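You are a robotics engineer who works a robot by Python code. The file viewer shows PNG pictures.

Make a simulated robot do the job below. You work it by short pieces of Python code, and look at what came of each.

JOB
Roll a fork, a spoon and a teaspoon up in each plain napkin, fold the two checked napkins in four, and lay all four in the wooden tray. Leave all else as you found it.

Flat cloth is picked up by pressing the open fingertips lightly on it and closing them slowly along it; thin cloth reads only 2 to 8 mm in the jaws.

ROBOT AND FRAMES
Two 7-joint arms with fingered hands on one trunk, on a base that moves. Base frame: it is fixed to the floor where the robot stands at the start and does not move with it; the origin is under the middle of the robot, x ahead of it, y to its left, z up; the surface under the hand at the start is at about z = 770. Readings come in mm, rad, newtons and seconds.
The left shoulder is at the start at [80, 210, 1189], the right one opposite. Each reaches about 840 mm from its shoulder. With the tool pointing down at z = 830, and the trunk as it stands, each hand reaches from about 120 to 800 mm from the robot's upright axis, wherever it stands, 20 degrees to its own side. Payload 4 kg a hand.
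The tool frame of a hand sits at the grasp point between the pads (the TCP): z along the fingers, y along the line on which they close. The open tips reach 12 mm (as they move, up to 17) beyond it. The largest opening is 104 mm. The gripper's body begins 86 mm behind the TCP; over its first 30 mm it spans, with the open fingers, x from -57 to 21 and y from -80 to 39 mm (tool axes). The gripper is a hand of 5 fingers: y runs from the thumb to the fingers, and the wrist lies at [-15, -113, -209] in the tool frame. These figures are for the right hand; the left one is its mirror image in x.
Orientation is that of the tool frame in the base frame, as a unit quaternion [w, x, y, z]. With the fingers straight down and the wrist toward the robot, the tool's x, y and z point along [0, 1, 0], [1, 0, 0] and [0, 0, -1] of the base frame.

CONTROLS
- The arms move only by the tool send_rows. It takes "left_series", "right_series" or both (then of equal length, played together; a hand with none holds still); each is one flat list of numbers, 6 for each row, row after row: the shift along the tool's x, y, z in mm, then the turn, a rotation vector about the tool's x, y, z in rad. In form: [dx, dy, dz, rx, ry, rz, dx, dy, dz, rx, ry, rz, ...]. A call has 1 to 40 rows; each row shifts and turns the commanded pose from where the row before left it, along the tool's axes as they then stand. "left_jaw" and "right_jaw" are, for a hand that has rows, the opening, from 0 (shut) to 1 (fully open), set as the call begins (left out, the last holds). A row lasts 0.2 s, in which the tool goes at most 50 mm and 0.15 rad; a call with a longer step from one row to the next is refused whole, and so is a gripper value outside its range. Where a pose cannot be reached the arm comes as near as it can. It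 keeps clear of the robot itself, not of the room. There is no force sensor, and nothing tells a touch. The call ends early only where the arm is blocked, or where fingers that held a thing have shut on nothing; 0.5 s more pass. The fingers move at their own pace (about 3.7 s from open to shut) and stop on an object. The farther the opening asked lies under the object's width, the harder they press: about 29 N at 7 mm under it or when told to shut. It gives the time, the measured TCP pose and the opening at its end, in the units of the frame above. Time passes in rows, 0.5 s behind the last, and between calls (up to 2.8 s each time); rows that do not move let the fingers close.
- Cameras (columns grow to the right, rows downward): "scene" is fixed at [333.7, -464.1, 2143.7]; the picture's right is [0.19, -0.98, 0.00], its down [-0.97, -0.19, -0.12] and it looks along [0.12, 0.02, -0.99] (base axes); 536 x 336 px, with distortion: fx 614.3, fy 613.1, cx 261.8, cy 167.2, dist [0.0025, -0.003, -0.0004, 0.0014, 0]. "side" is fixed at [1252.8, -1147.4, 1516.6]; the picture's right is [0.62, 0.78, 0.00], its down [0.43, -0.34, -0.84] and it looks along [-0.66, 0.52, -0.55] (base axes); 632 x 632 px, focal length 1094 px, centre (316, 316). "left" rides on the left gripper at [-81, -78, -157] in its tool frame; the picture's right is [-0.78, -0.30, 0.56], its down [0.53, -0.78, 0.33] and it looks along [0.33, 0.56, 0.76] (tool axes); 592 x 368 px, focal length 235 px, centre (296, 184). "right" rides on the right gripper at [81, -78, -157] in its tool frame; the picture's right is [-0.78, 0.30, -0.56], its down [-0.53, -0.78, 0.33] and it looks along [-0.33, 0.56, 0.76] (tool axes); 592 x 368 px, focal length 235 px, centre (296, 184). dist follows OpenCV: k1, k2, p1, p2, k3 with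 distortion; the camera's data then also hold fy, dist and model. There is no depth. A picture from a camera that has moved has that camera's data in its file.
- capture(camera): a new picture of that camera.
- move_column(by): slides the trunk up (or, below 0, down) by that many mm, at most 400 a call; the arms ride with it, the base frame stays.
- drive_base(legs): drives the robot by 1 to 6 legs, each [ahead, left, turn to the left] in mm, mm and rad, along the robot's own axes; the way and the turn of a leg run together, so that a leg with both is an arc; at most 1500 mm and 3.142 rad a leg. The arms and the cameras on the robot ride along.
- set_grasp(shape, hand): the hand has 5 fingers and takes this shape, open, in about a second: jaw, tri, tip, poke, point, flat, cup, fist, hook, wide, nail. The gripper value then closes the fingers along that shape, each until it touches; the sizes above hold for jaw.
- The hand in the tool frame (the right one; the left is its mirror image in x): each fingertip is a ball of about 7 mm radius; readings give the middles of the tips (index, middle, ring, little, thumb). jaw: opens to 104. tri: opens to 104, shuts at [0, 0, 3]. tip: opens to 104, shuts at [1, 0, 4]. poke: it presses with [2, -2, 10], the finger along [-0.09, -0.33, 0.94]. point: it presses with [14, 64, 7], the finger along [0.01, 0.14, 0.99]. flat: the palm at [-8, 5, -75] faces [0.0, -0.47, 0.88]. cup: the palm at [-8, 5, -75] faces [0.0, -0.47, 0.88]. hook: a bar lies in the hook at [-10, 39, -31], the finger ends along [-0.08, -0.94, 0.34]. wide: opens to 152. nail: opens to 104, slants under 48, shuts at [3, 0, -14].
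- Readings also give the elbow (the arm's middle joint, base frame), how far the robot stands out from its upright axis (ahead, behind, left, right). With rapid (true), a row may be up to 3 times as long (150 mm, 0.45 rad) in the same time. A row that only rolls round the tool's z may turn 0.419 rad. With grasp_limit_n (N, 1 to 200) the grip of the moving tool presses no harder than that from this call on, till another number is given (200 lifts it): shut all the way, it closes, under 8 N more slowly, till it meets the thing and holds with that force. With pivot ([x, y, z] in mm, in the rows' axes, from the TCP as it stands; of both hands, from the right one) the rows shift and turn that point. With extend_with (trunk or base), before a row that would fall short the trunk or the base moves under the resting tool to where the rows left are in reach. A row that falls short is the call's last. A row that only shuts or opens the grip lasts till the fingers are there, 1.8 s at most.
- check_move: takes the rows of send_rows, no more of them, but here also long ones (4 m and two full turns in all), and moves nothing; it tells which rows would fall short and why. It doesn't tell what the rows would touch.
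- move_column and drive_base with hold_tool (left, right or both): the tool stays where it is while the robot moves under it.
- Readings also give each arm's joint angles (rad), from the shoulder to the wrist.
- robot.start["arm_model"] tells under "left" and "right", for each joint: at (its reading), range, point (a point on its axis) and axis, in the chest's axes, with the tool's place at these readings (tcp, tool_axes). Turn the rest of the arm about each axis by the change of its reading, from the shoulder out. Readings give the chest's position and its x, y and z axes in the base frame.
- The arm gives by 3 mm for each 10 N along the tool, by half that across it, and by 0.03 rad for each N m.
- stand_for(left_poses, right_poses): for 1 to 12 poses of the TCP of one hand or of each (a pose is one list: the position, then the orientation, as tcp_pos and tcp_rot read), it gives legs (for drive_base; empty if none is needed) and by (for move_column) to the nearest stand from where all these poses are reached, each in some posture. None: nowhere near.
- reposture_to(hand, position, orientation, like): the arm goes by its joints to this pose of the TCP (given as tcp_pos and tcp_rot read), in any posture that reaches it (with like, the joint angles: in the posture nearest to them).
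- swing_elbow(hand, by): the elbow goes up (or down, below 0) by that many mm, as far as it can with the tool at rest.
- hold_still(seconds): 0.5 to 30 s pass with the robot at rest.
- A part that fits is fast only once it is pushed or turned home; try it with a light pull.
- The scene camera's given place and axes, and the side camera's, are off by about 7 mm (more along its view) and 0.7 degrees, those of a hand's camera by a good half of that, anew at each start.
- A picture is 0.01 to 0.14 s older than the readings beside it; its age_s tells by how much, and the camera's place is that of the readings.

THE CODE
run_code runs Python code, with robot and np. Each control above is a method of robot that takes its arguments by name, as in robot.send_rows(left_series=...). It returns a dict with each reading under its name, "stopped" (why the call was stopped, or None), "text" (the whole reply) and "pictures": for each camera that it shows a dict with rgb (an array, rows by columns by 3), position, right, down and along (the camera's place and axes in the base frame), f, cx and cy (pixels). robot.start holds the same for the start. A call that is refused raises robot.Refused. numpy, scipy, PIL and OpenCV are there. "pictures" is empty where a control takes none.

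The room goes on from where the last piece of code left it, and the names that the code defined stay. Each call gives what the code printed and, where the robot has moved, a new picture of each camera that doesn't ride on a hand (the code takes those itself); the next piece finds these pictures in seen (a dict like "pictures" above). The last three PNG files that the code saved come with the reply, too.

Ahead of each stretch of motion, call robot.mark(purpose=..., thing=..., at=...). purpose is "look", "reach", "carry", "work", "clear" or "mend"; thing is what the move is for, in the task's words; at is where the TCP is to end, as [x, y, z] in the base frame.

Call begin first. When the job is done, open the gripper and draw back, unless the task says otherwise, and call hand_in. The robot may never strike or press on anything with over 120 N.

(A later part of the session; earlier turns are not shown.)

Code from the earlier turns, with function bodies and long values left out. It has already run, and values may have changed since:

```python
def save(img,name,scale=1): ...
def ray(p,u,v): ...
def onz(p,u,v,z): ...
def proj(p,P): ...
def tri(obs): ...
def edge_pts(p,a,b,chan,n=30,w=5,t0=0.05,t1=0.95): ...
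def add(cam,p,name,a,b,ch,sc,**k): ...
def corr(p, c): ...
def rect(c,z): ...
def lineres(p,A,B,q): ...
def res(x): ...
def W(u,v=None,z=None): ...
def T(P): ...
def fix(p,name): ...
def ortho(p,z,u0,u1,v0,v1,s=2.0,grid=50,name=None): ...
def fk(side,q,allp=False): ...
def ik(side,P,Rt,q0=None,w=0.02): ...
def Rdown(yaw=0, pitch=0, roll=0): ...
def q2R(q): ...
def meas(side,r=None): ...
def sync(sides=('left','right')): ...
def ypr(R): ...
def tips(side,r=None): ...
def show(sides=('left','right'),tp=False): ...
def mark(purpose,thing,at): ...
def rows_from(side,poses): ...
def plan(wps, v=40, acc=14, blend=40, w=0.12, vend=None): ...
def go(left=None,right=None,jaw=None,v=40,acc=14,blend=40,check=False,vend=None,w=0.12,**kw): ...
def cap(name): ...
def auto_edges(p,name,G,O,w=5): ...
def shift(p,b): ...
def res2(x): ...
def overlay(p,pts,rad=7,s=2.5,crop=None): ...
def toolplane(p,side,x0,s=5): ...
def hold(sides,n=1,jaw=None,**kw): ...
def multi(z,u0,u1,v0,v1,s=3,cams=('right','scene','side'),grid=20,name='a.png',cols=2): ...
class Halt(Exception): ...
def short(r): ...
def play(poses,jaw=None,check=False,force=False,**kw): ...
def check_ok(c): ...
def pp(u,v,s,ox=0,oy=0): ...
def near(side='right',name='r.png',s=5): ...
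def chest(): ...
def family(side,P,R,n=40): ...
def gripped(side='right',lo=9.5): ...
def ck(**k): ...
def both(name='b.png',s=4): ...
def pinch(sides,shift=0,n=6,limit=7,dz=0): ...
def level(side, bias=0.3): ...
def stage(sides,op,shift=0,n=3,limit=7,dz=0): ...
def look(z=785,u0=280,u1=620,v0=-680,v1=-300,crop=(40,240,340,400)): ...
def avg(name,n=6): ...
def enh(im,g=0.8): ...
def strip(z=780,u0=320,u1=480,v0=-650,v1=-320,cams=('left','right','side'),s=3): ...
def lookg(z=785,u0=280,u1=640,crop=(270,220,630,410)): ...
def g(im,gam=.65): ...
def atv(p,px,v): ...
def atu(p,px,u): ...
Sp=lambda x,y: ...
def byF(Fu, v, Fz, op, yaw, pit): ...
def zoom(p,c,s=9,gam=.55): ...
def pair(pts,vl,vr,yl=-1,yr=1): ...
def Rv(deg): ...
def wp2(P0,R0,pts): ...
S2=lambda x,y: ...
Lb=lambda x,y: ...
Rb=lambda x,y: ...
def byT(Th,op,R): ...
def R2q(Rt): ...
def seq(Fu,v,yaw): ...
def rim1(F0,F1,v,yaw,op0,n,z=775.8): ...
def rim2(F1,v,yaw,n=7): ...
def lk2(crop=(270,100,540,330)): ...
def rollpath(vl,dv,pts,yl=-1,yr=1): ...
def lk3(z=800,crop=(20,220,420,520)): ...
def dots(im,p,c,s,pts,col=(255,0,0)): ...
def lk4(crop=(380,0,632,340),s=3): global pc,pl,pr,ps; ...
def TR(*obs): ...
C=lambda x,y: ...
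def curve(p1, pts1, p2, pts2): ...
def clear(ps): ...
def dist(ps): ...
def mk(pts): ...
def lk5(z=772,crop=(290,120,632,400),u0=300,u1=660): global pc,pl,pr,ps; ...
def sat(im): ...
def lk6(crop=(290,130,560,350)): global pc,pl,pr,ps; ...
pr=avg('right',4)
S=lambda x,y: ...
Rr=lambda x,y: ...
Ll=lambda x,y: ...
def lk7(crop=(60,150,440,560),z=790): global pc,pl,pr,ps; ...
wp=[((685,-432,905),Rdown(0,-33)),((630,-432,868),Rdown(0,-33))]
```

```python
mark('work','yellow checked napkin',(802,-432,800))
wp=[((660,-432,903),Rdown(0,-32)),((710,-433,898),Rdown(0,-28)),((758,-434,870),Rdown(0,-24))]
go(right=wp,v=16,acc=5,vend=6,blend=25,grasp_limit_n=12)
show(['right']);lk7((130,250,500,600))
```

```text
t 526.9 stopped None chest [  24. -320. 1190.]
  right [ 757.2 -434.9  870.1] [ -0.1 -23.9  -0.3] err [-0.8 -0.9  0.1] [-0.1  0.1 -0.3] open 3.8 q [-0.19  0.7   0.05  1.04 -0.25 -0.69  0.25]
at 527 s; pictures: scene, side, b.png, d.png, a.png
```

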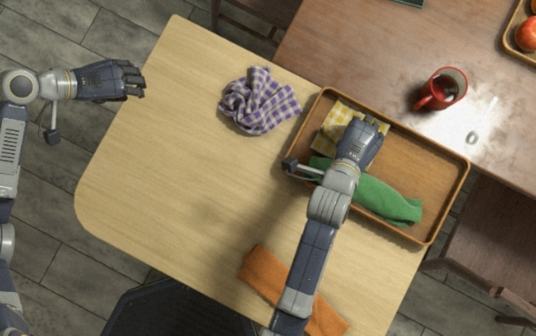

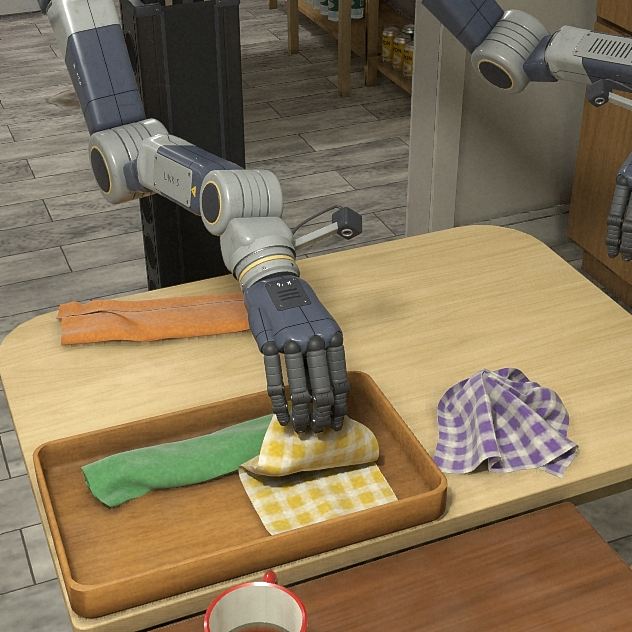

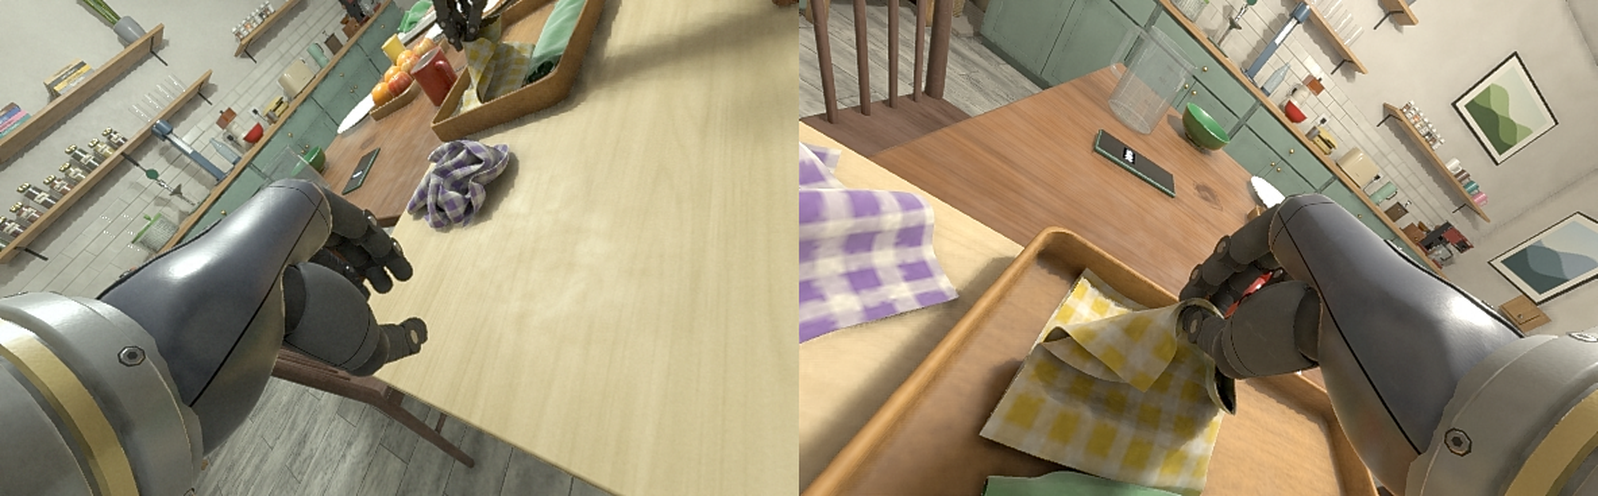

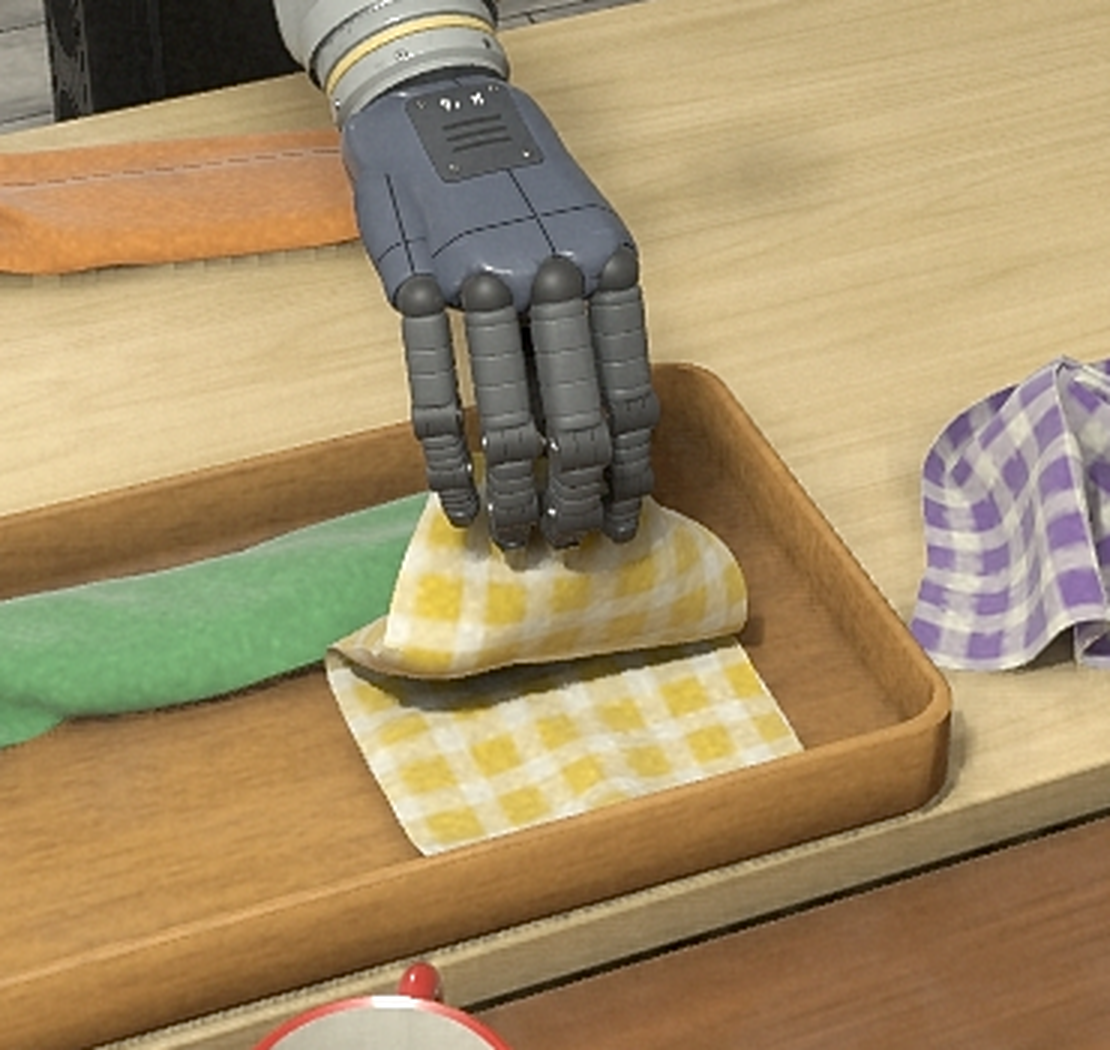

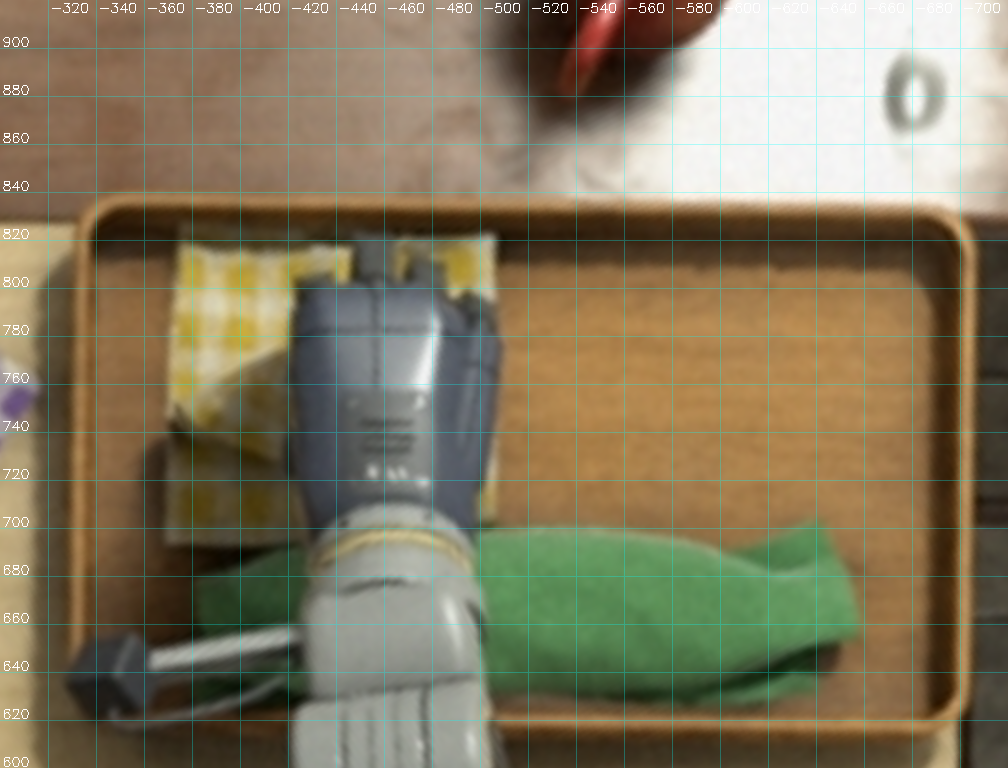

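```python
wp=[((795,-434,850),Rdown(0,-20)),((813,-434,832),Rdown(0,-16))]
print(ck(right=wp,v=12,acc=5,vend=4))
go(right=wp,v=12,acc=5,vend=4,blend=15,grasp_limit_n=12)
show(['right']);lk7((130,300,500,600));save(zoom(pr,(130,170,360,368),5,.7),'b.png')
```

```text
(8, ['every row is in reach'])
t 529.0 stopped None chest [  24. -320. 1190.]
  right [ 812.8 -435.1  832.6] [ -0.1 -15.9   0.1] err [-0.2 -1.1  0.6] [-0.1  0.1  0.1] open 3.8 q [-0.15  1.03  0.05  0.44 -0.25 -0.55  0.26]
at 529 s; pictures: scene, side, d.png, a.png, b.png
```

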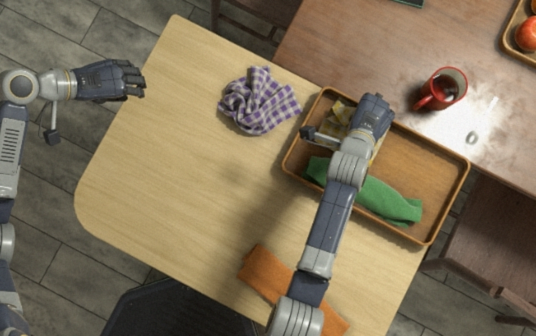

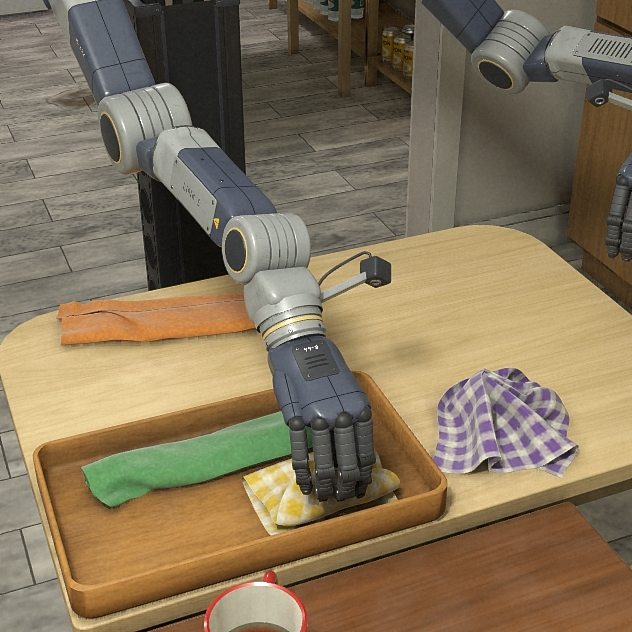

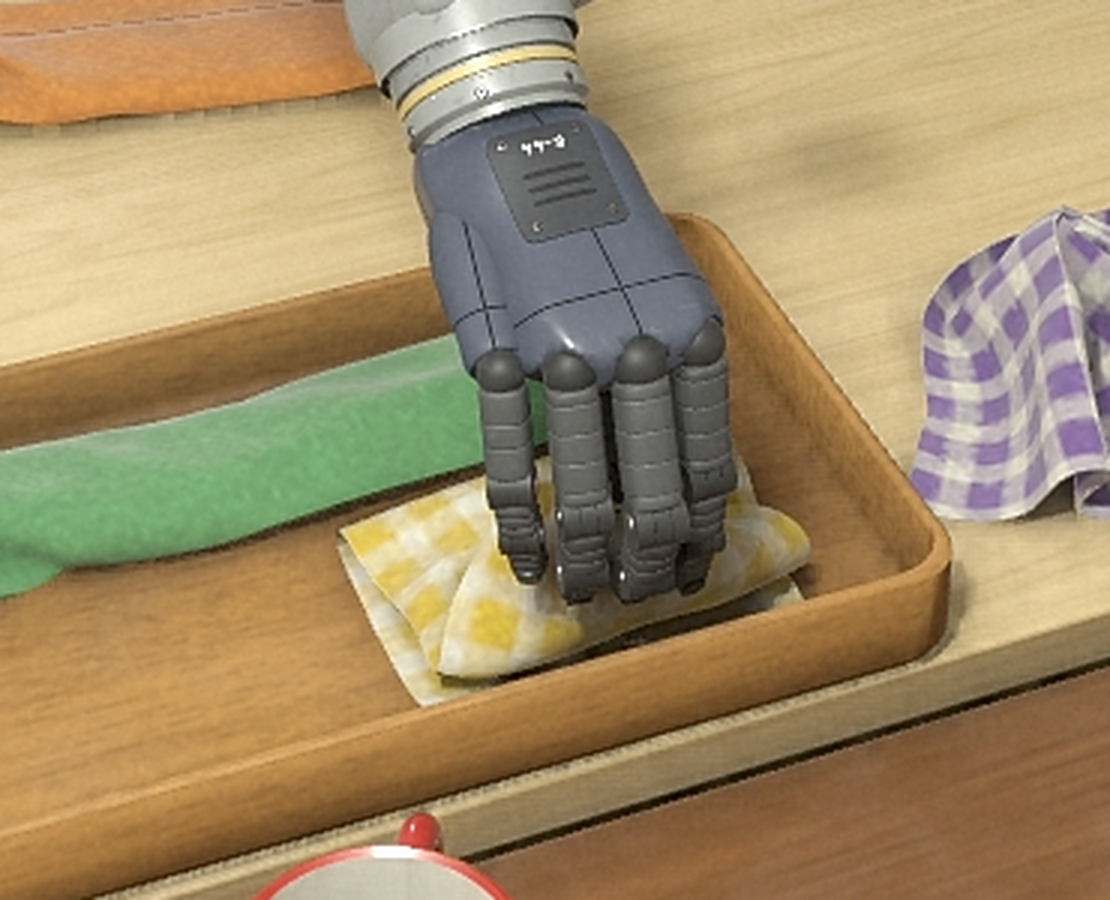

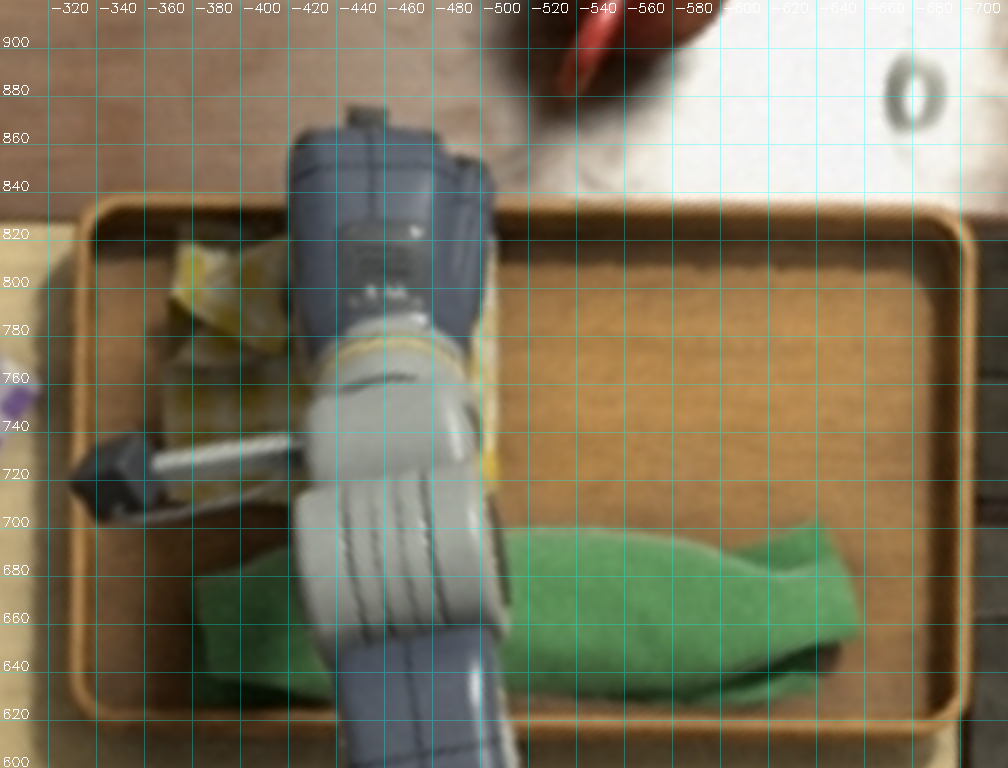

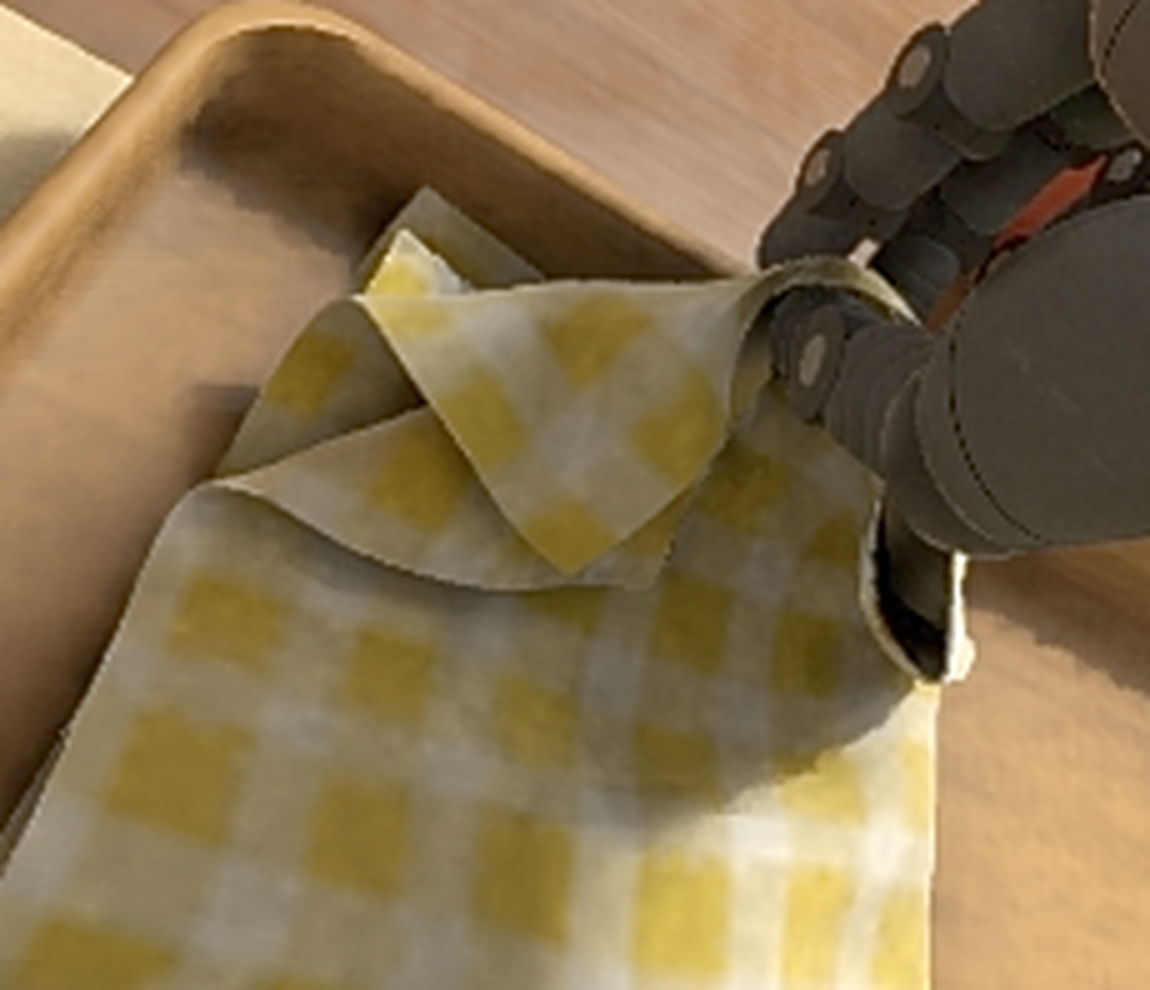

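```python
mark('mend','yellow checked napkin',(755,-434,850))
wp=[((770,-434,880),Rdown(0,-22)),((712,-433,915),Rdown(0,-26)),((660,-432,903),Rdown(0,-28)),((642,-432,886),Rdown(0,-28))]
go(right=wp,v=20,acc=6,vend=6,blend=25,grasp_limit_n=12)
show(['right']);lk7((130,250,500,600));save(zoom(pr,(130,150,360,368),4,.7),'b.png')
```

```text
t 532.1 stopped None chest [  23. -320. 1190.]
  right [ 641.2 -432.5  886.3] [ -0.1 -27.7   0.1] err [-0.8 -0.5  0.3] [-0.1  0.3  0.1] open 3.8 q [-0.26  0.31  0.04  1.61 -0.3  -0.82  0.3 ]
at 532 s; pictures: scene, side, d.png, a.png, b.png
```

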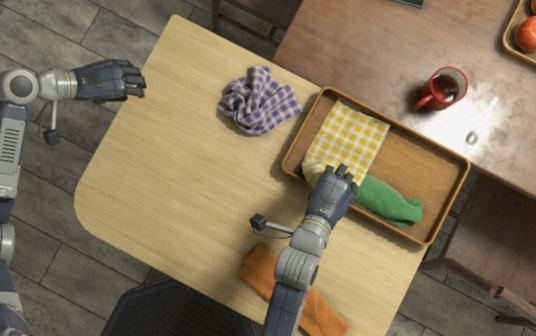

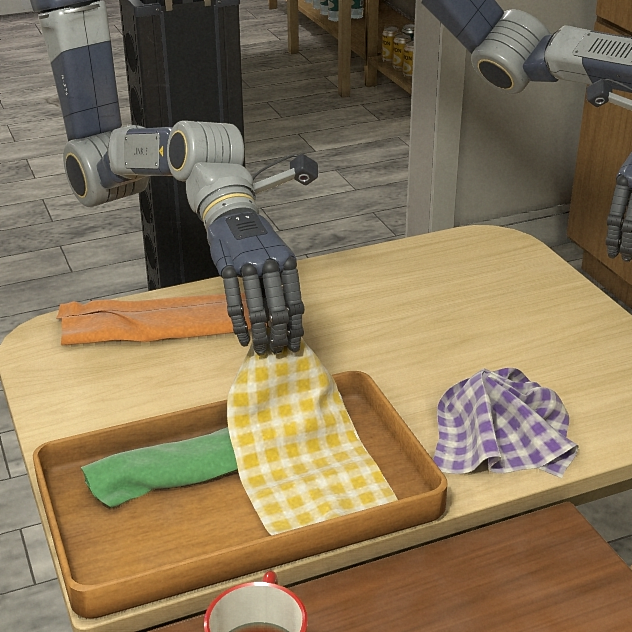

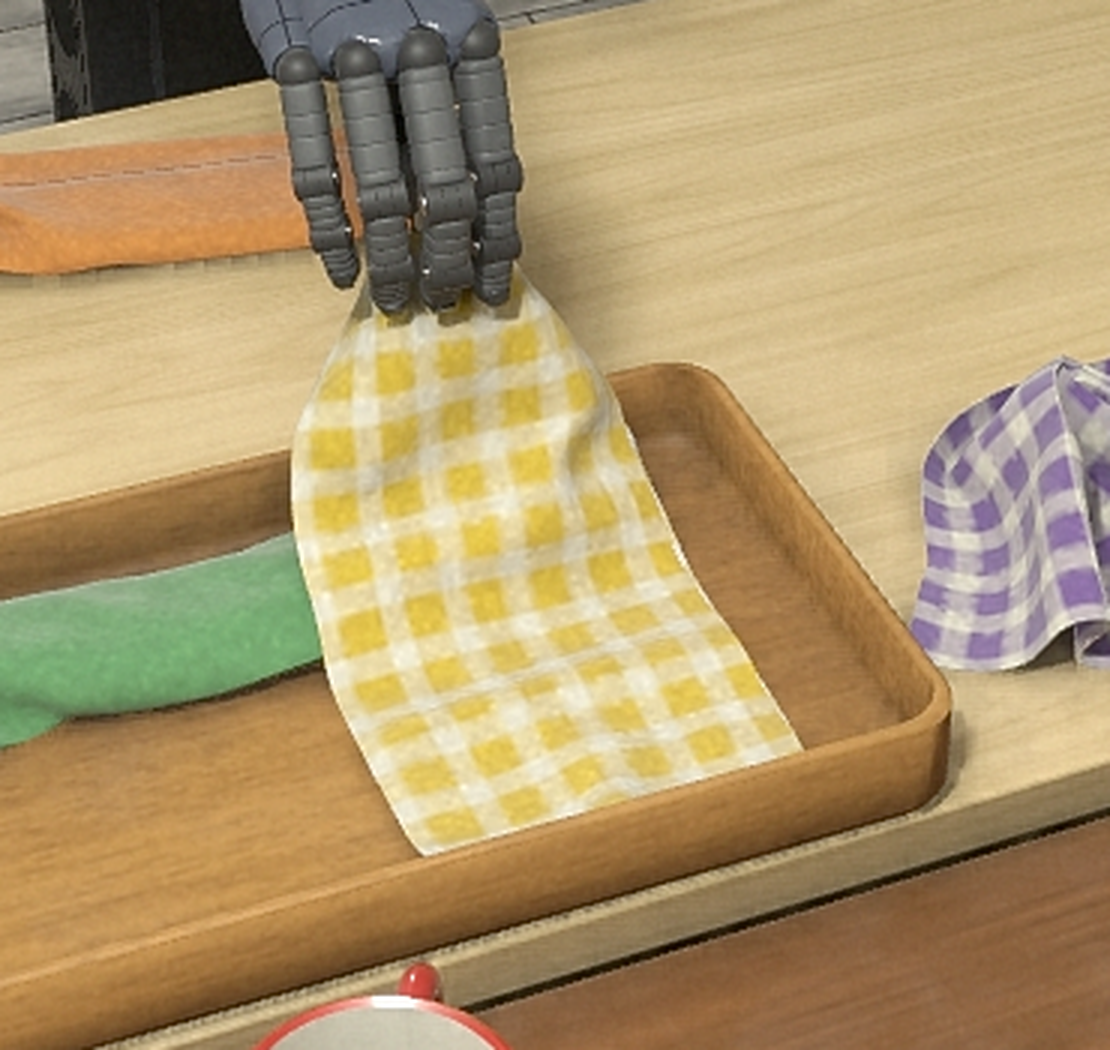

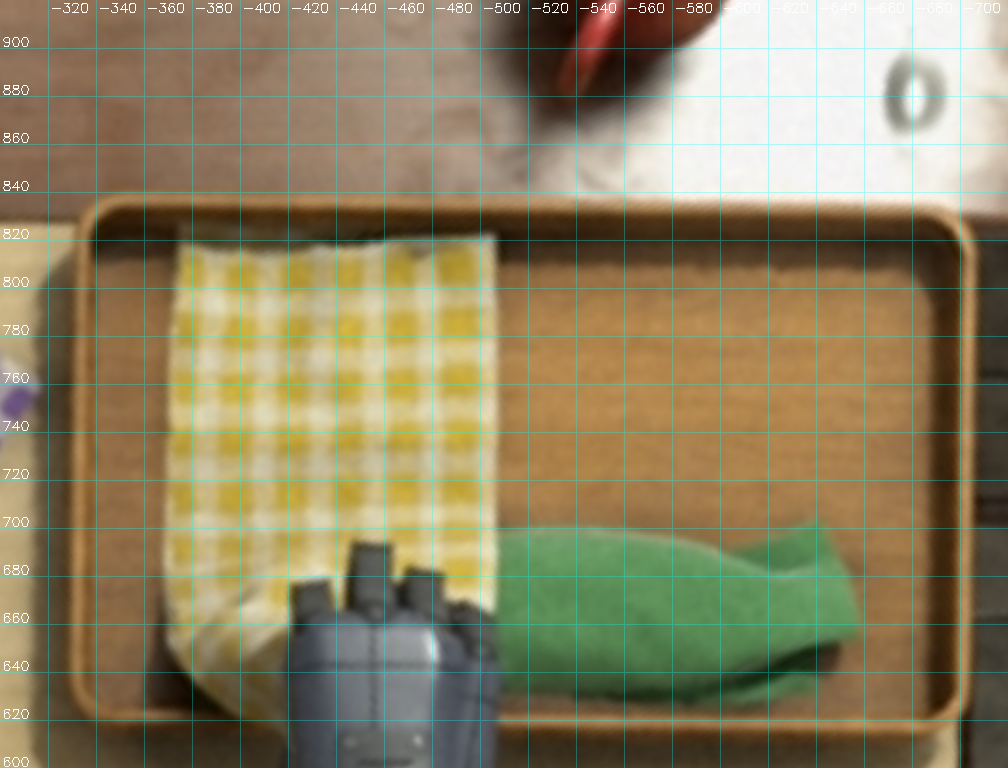

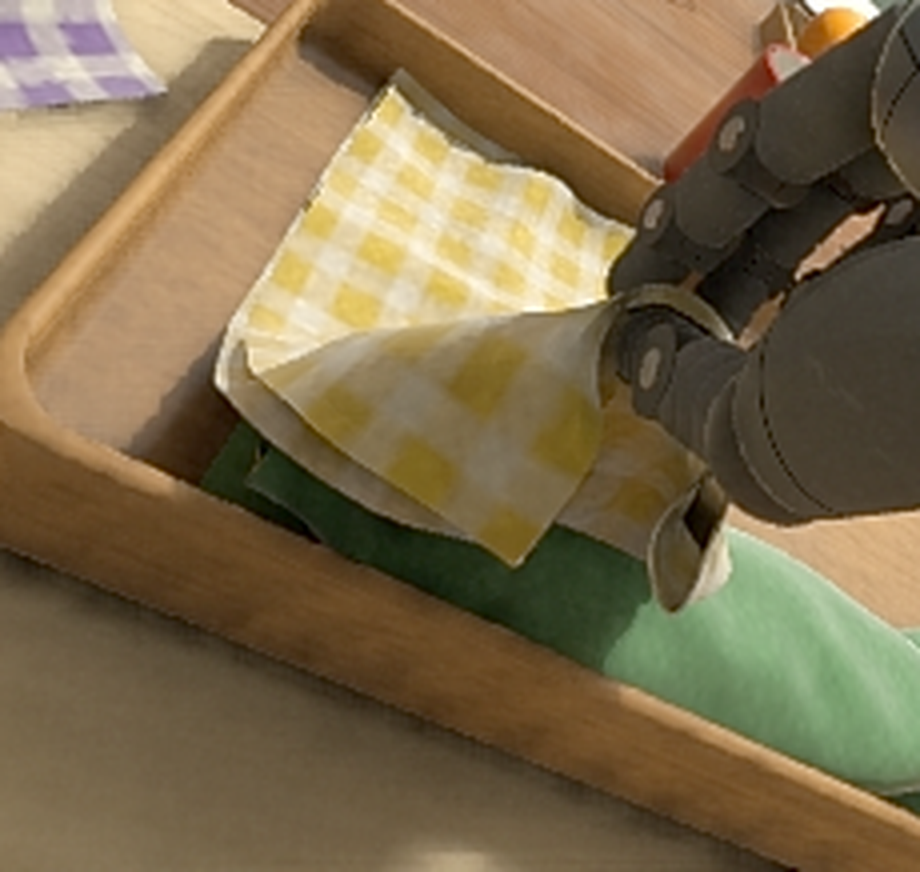

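```python
mark('work','yellow checked napkin',(778,-434,828))
wp=[((680,-432,892),Rdown(0,-26)),((722,-433,878),Rdown(0,-22)),((752,-434,853),Rdown(0,-18)),((778,-434,828),Rdown(0,-12))]
print(ck(right=wp,v=16,acc=5,vend=5))
go(right=wp,v=16,acc=5,vend=5,blend=25,grasp_limit_n=12)
show(['right']);lk7((130,300,500,600));save(zoom(pr,(130,170,360,368),5,.7),'b.png')
```

```text
(13, ['every row is in reach'])
t 535.3 stopped None chest [  24. -320. 1190.]
  right [ 777.7 -434.9  828.1] [  0.1 -12.   -0.1] err [-0.3 -0.9  0.1] [ 0.1  0.  -0.1] open 3.8 q [-0.16  0.91  0.05  0.67 -0.2  -0.73  0.21]
at 535 s; pictures: scene, side, d.png, a.png, b.png
```

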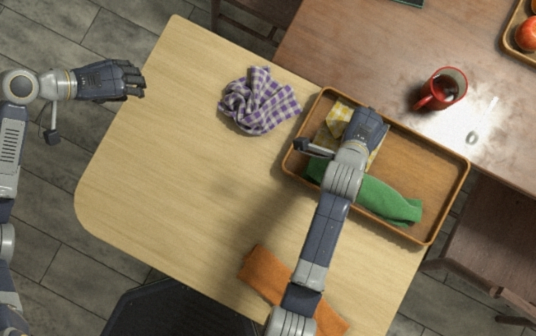

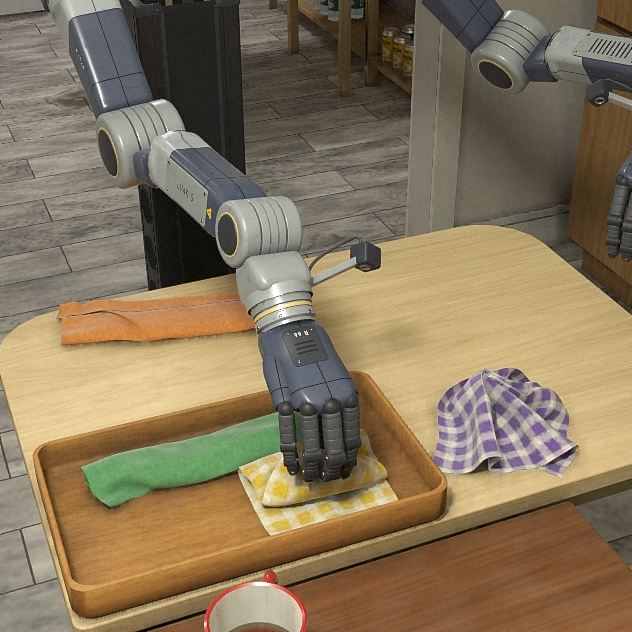

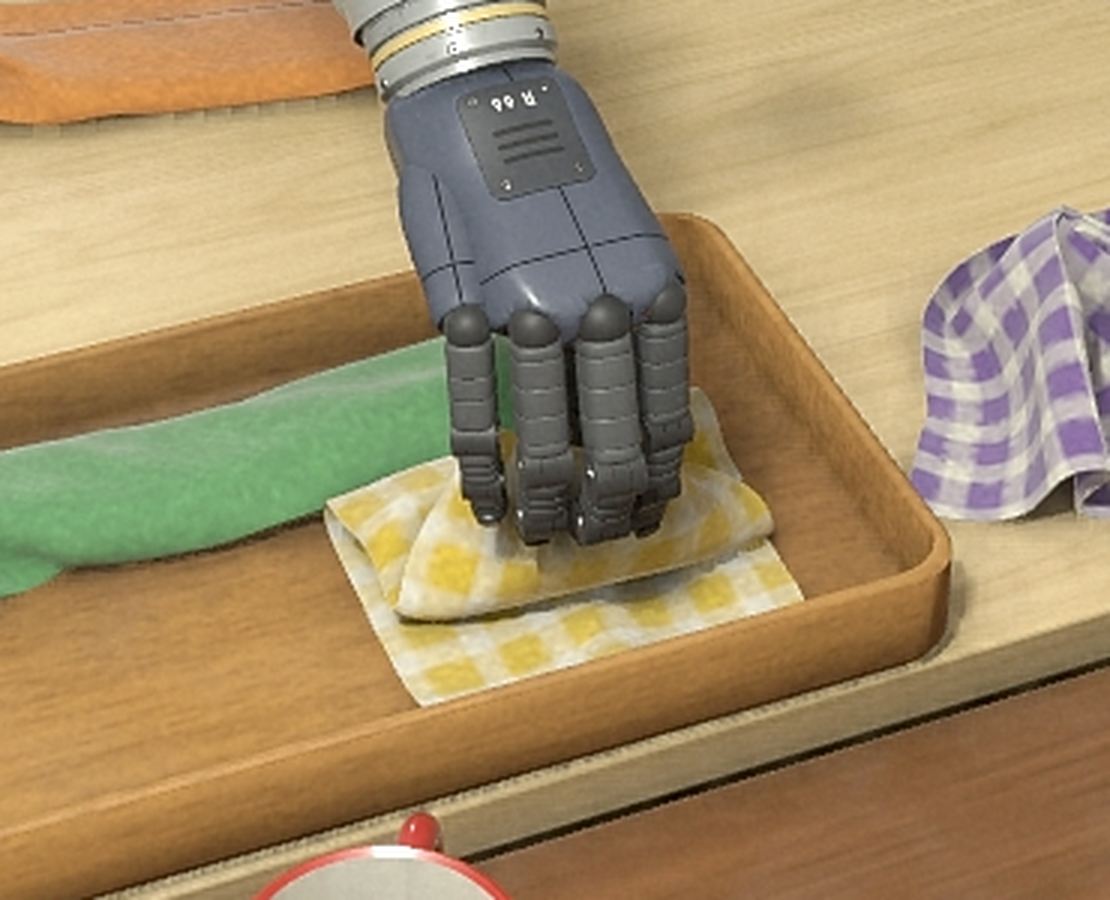

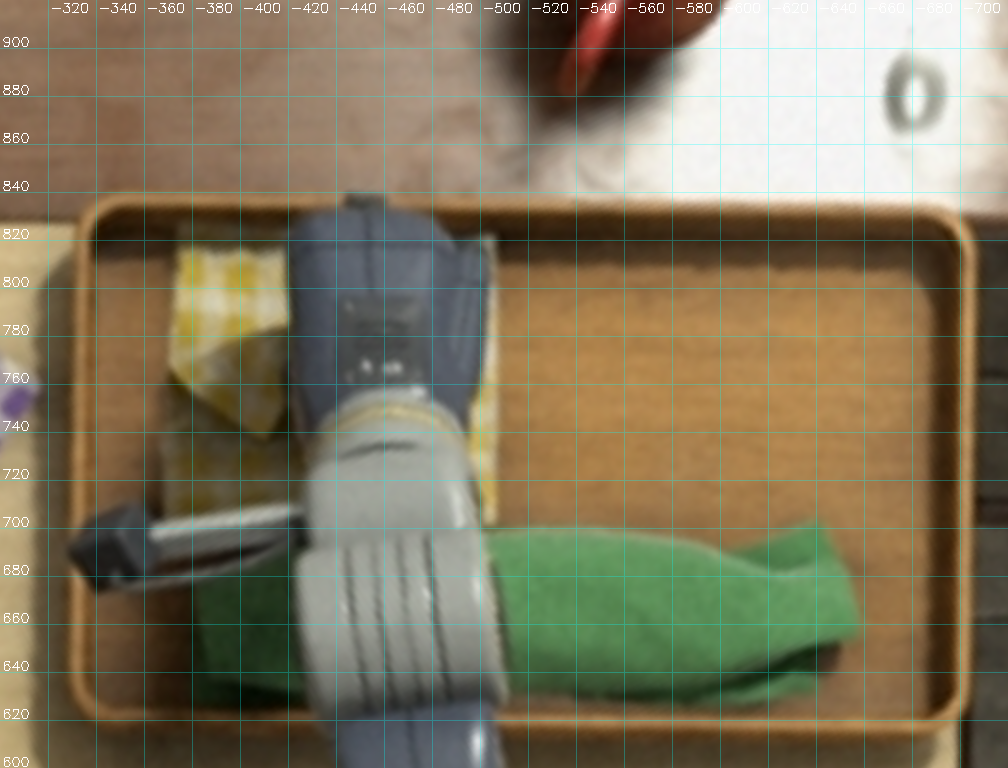

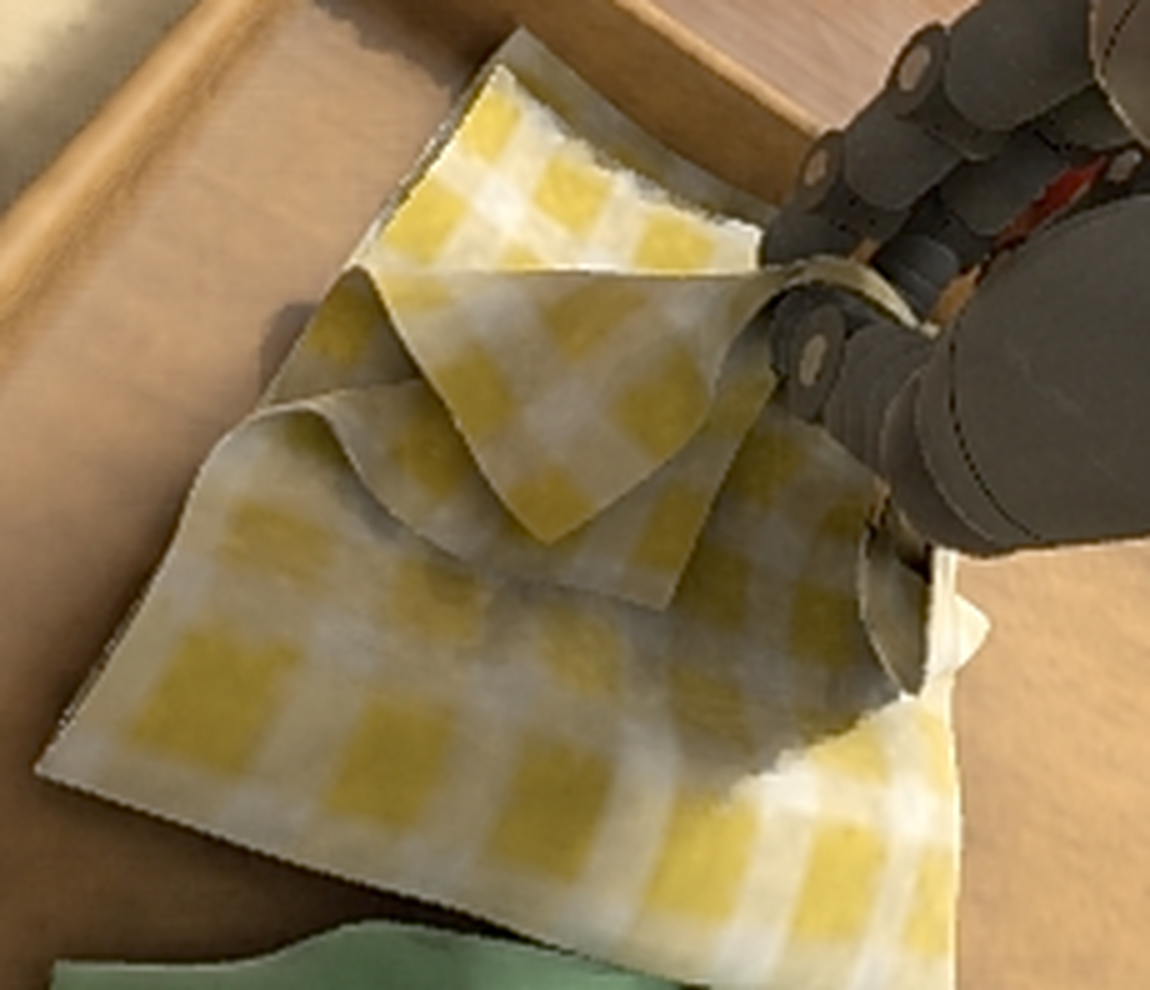

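```python
mark('clear','yellow checked napkin',(792,-434,830))
go(right=[((792,-434,830),Rdown(0,-14))],v=3.5,acc=3.5,vend=3.5,jaw={'right':28})
show(['right'],True);lk7((130,300,500,600));save(zoom(pr,(130,170,360,368),5,.7),'b.png')
```

```text
t 536.8 stopped None chest [  24. -320. 1190.]
  right [ 792.4 -435.   830.2] [  0.2 -14.1   0. ] err [ 0.4 -1.   0.2] [ 0.2 -0.1  0. ] open 29.3 q [-0.16  0.95  0.05  0.59 -0.21 -0.65  0.22]
    tool tips [[6.3, 21.2, 3.5], [-10.4, 20.2, 3.5], [-27.9, 22.7, 0.7], [-43.3, 22.9, -11.5], [-0.1, -21.6, 2.7]]
    tips [[813.8, -428.7, 832.0], [812.9, -445.4, 831.7], [814.7, -462.9, 835.0], [811.9, -478.3, 846.9], [772.1, -435.2, 822.3]]
at 537 s; pictures: scene, side, d.png, a.png, b.png
```

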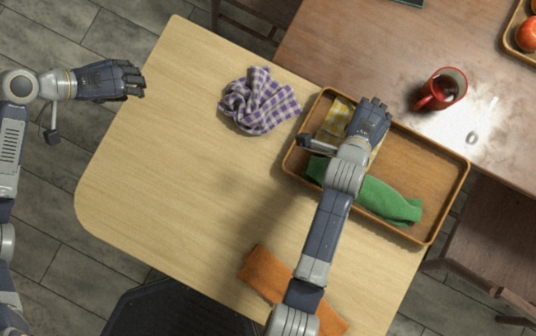

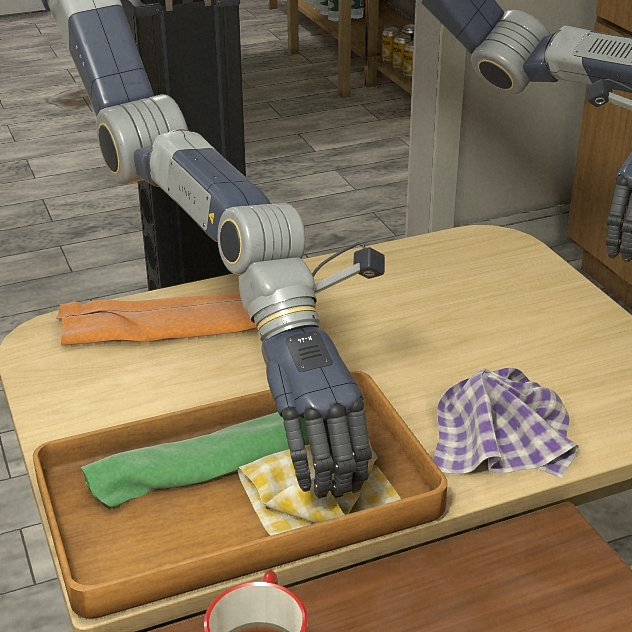

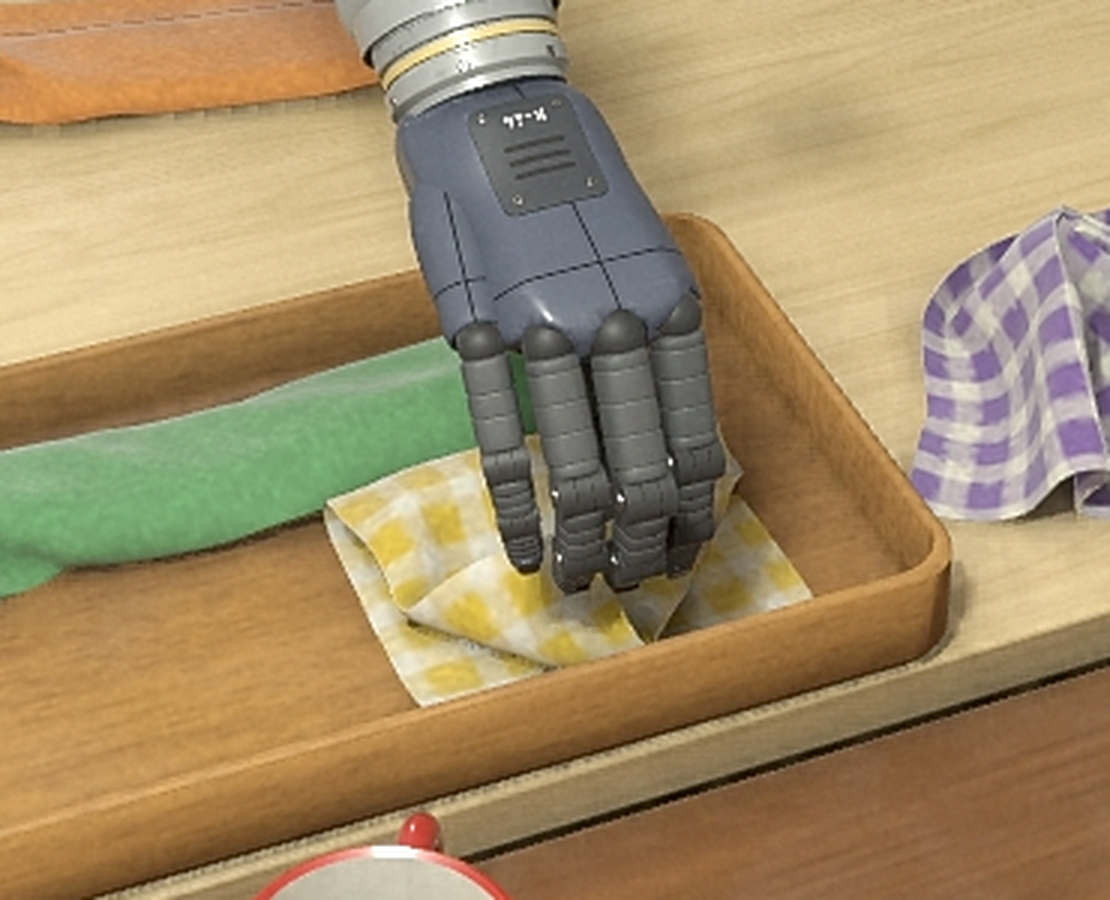

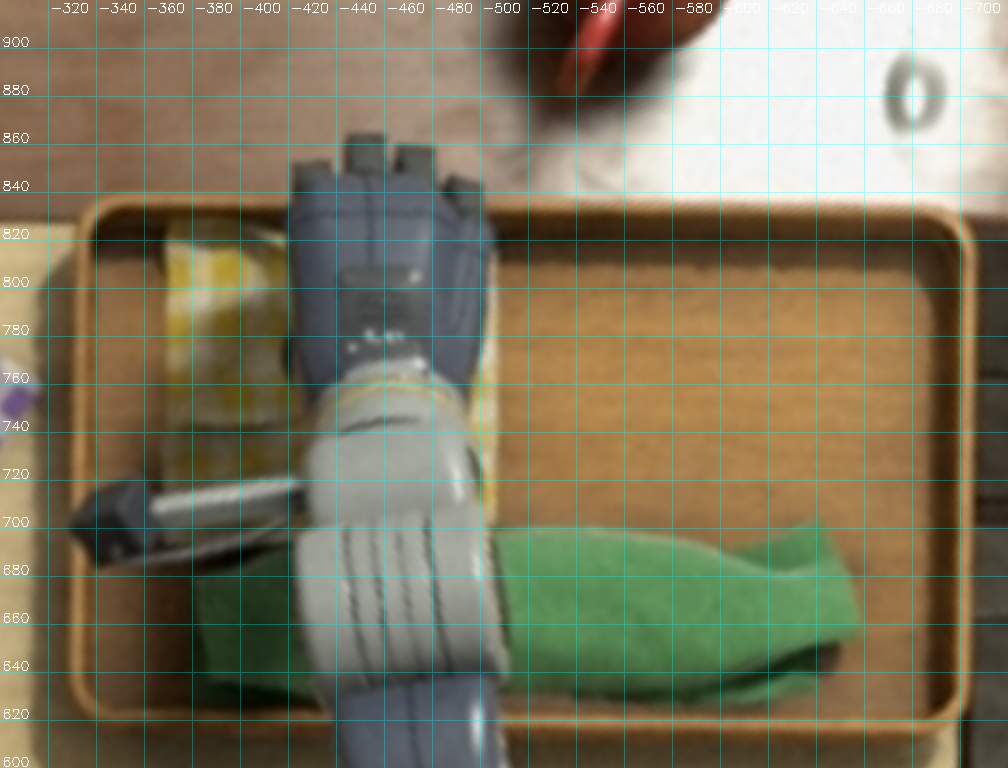

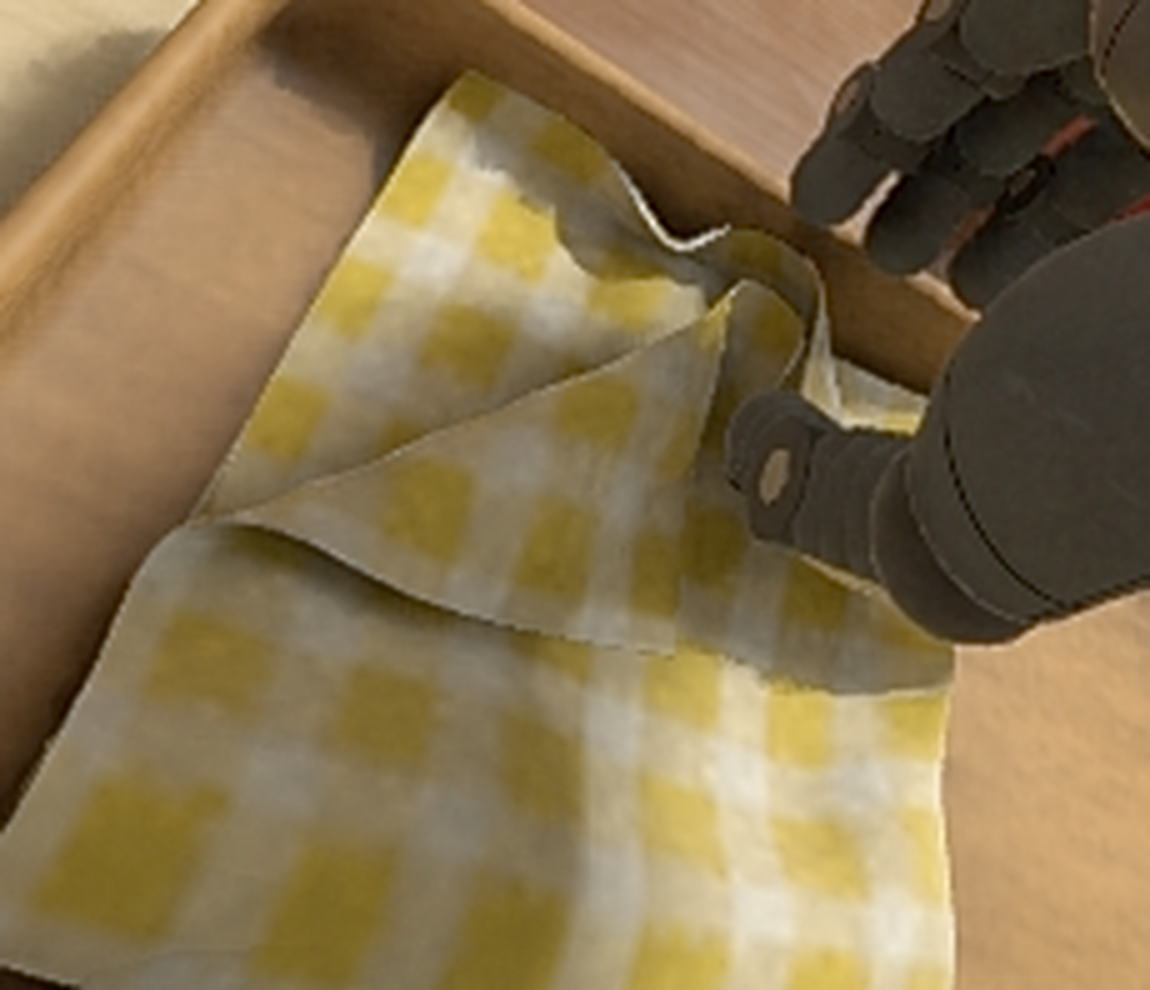

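```python
pr=avg('right',5);ps=avg('side',5);pl=avg('left',5)
Rr=lambda x,y:pp(x,y,5,130,170)
for n,px in dict(tip=(675,655),side=(190,525),side2=(250,528),front=(740,285),mid=(500,395),redge=(950,690),rflap=(870,595),farL=(470,72)).items():
    print(n,[T(onz(pr,*Rr(*px),z)).round(0).tolist() for z in (786,795,805)])
save(zoom(ps,(225,430,415,545),7,.85),'d.png')
save(zoom(pl,(315,10,425,100),10,.8),'a.png')
save(zoom(pr,(130,170,360,368),5,.55),'b.png')
```

```text
tip [[751.0, -446.0, 786.0], [748.0, -441.0, 795.0], [744.0, -436.0, 805.0]]
side [[741.0, -370.0, 786.0], [738.0, -369.0, 795.0], [734.0, -368.0, 805.0]]
side2 [[743.0, -377.0, 786.0], [740.0, -376.0, 795.0], [737.0, -374.0, 805.0]]
front [[823.0, -440.0, 786.0], [815.0, -435.0, 795.0], [807.0, -431.0, 805.0]]
mid [[777.0, -402.0, 786.0], [772.0, -400.0, 795.0], [767.0, -397.0, 805.0]]
redge [[766.0, -504.0, 786.0], [762.0, -496.0, 795.0], [757.0, -488.0, 805.0]]
rflap [[776.0, -483.0, 786.0], [771.0, -476.0, 795.0], [766.0, -469.0, 805.0]]
farL [[833.0, -372.0, 786.0], [825.0, -371.0, 795.0], [817.0, -370.0, 805.0]]
at 537 s; pictures: d.png, a.png, b.png
```

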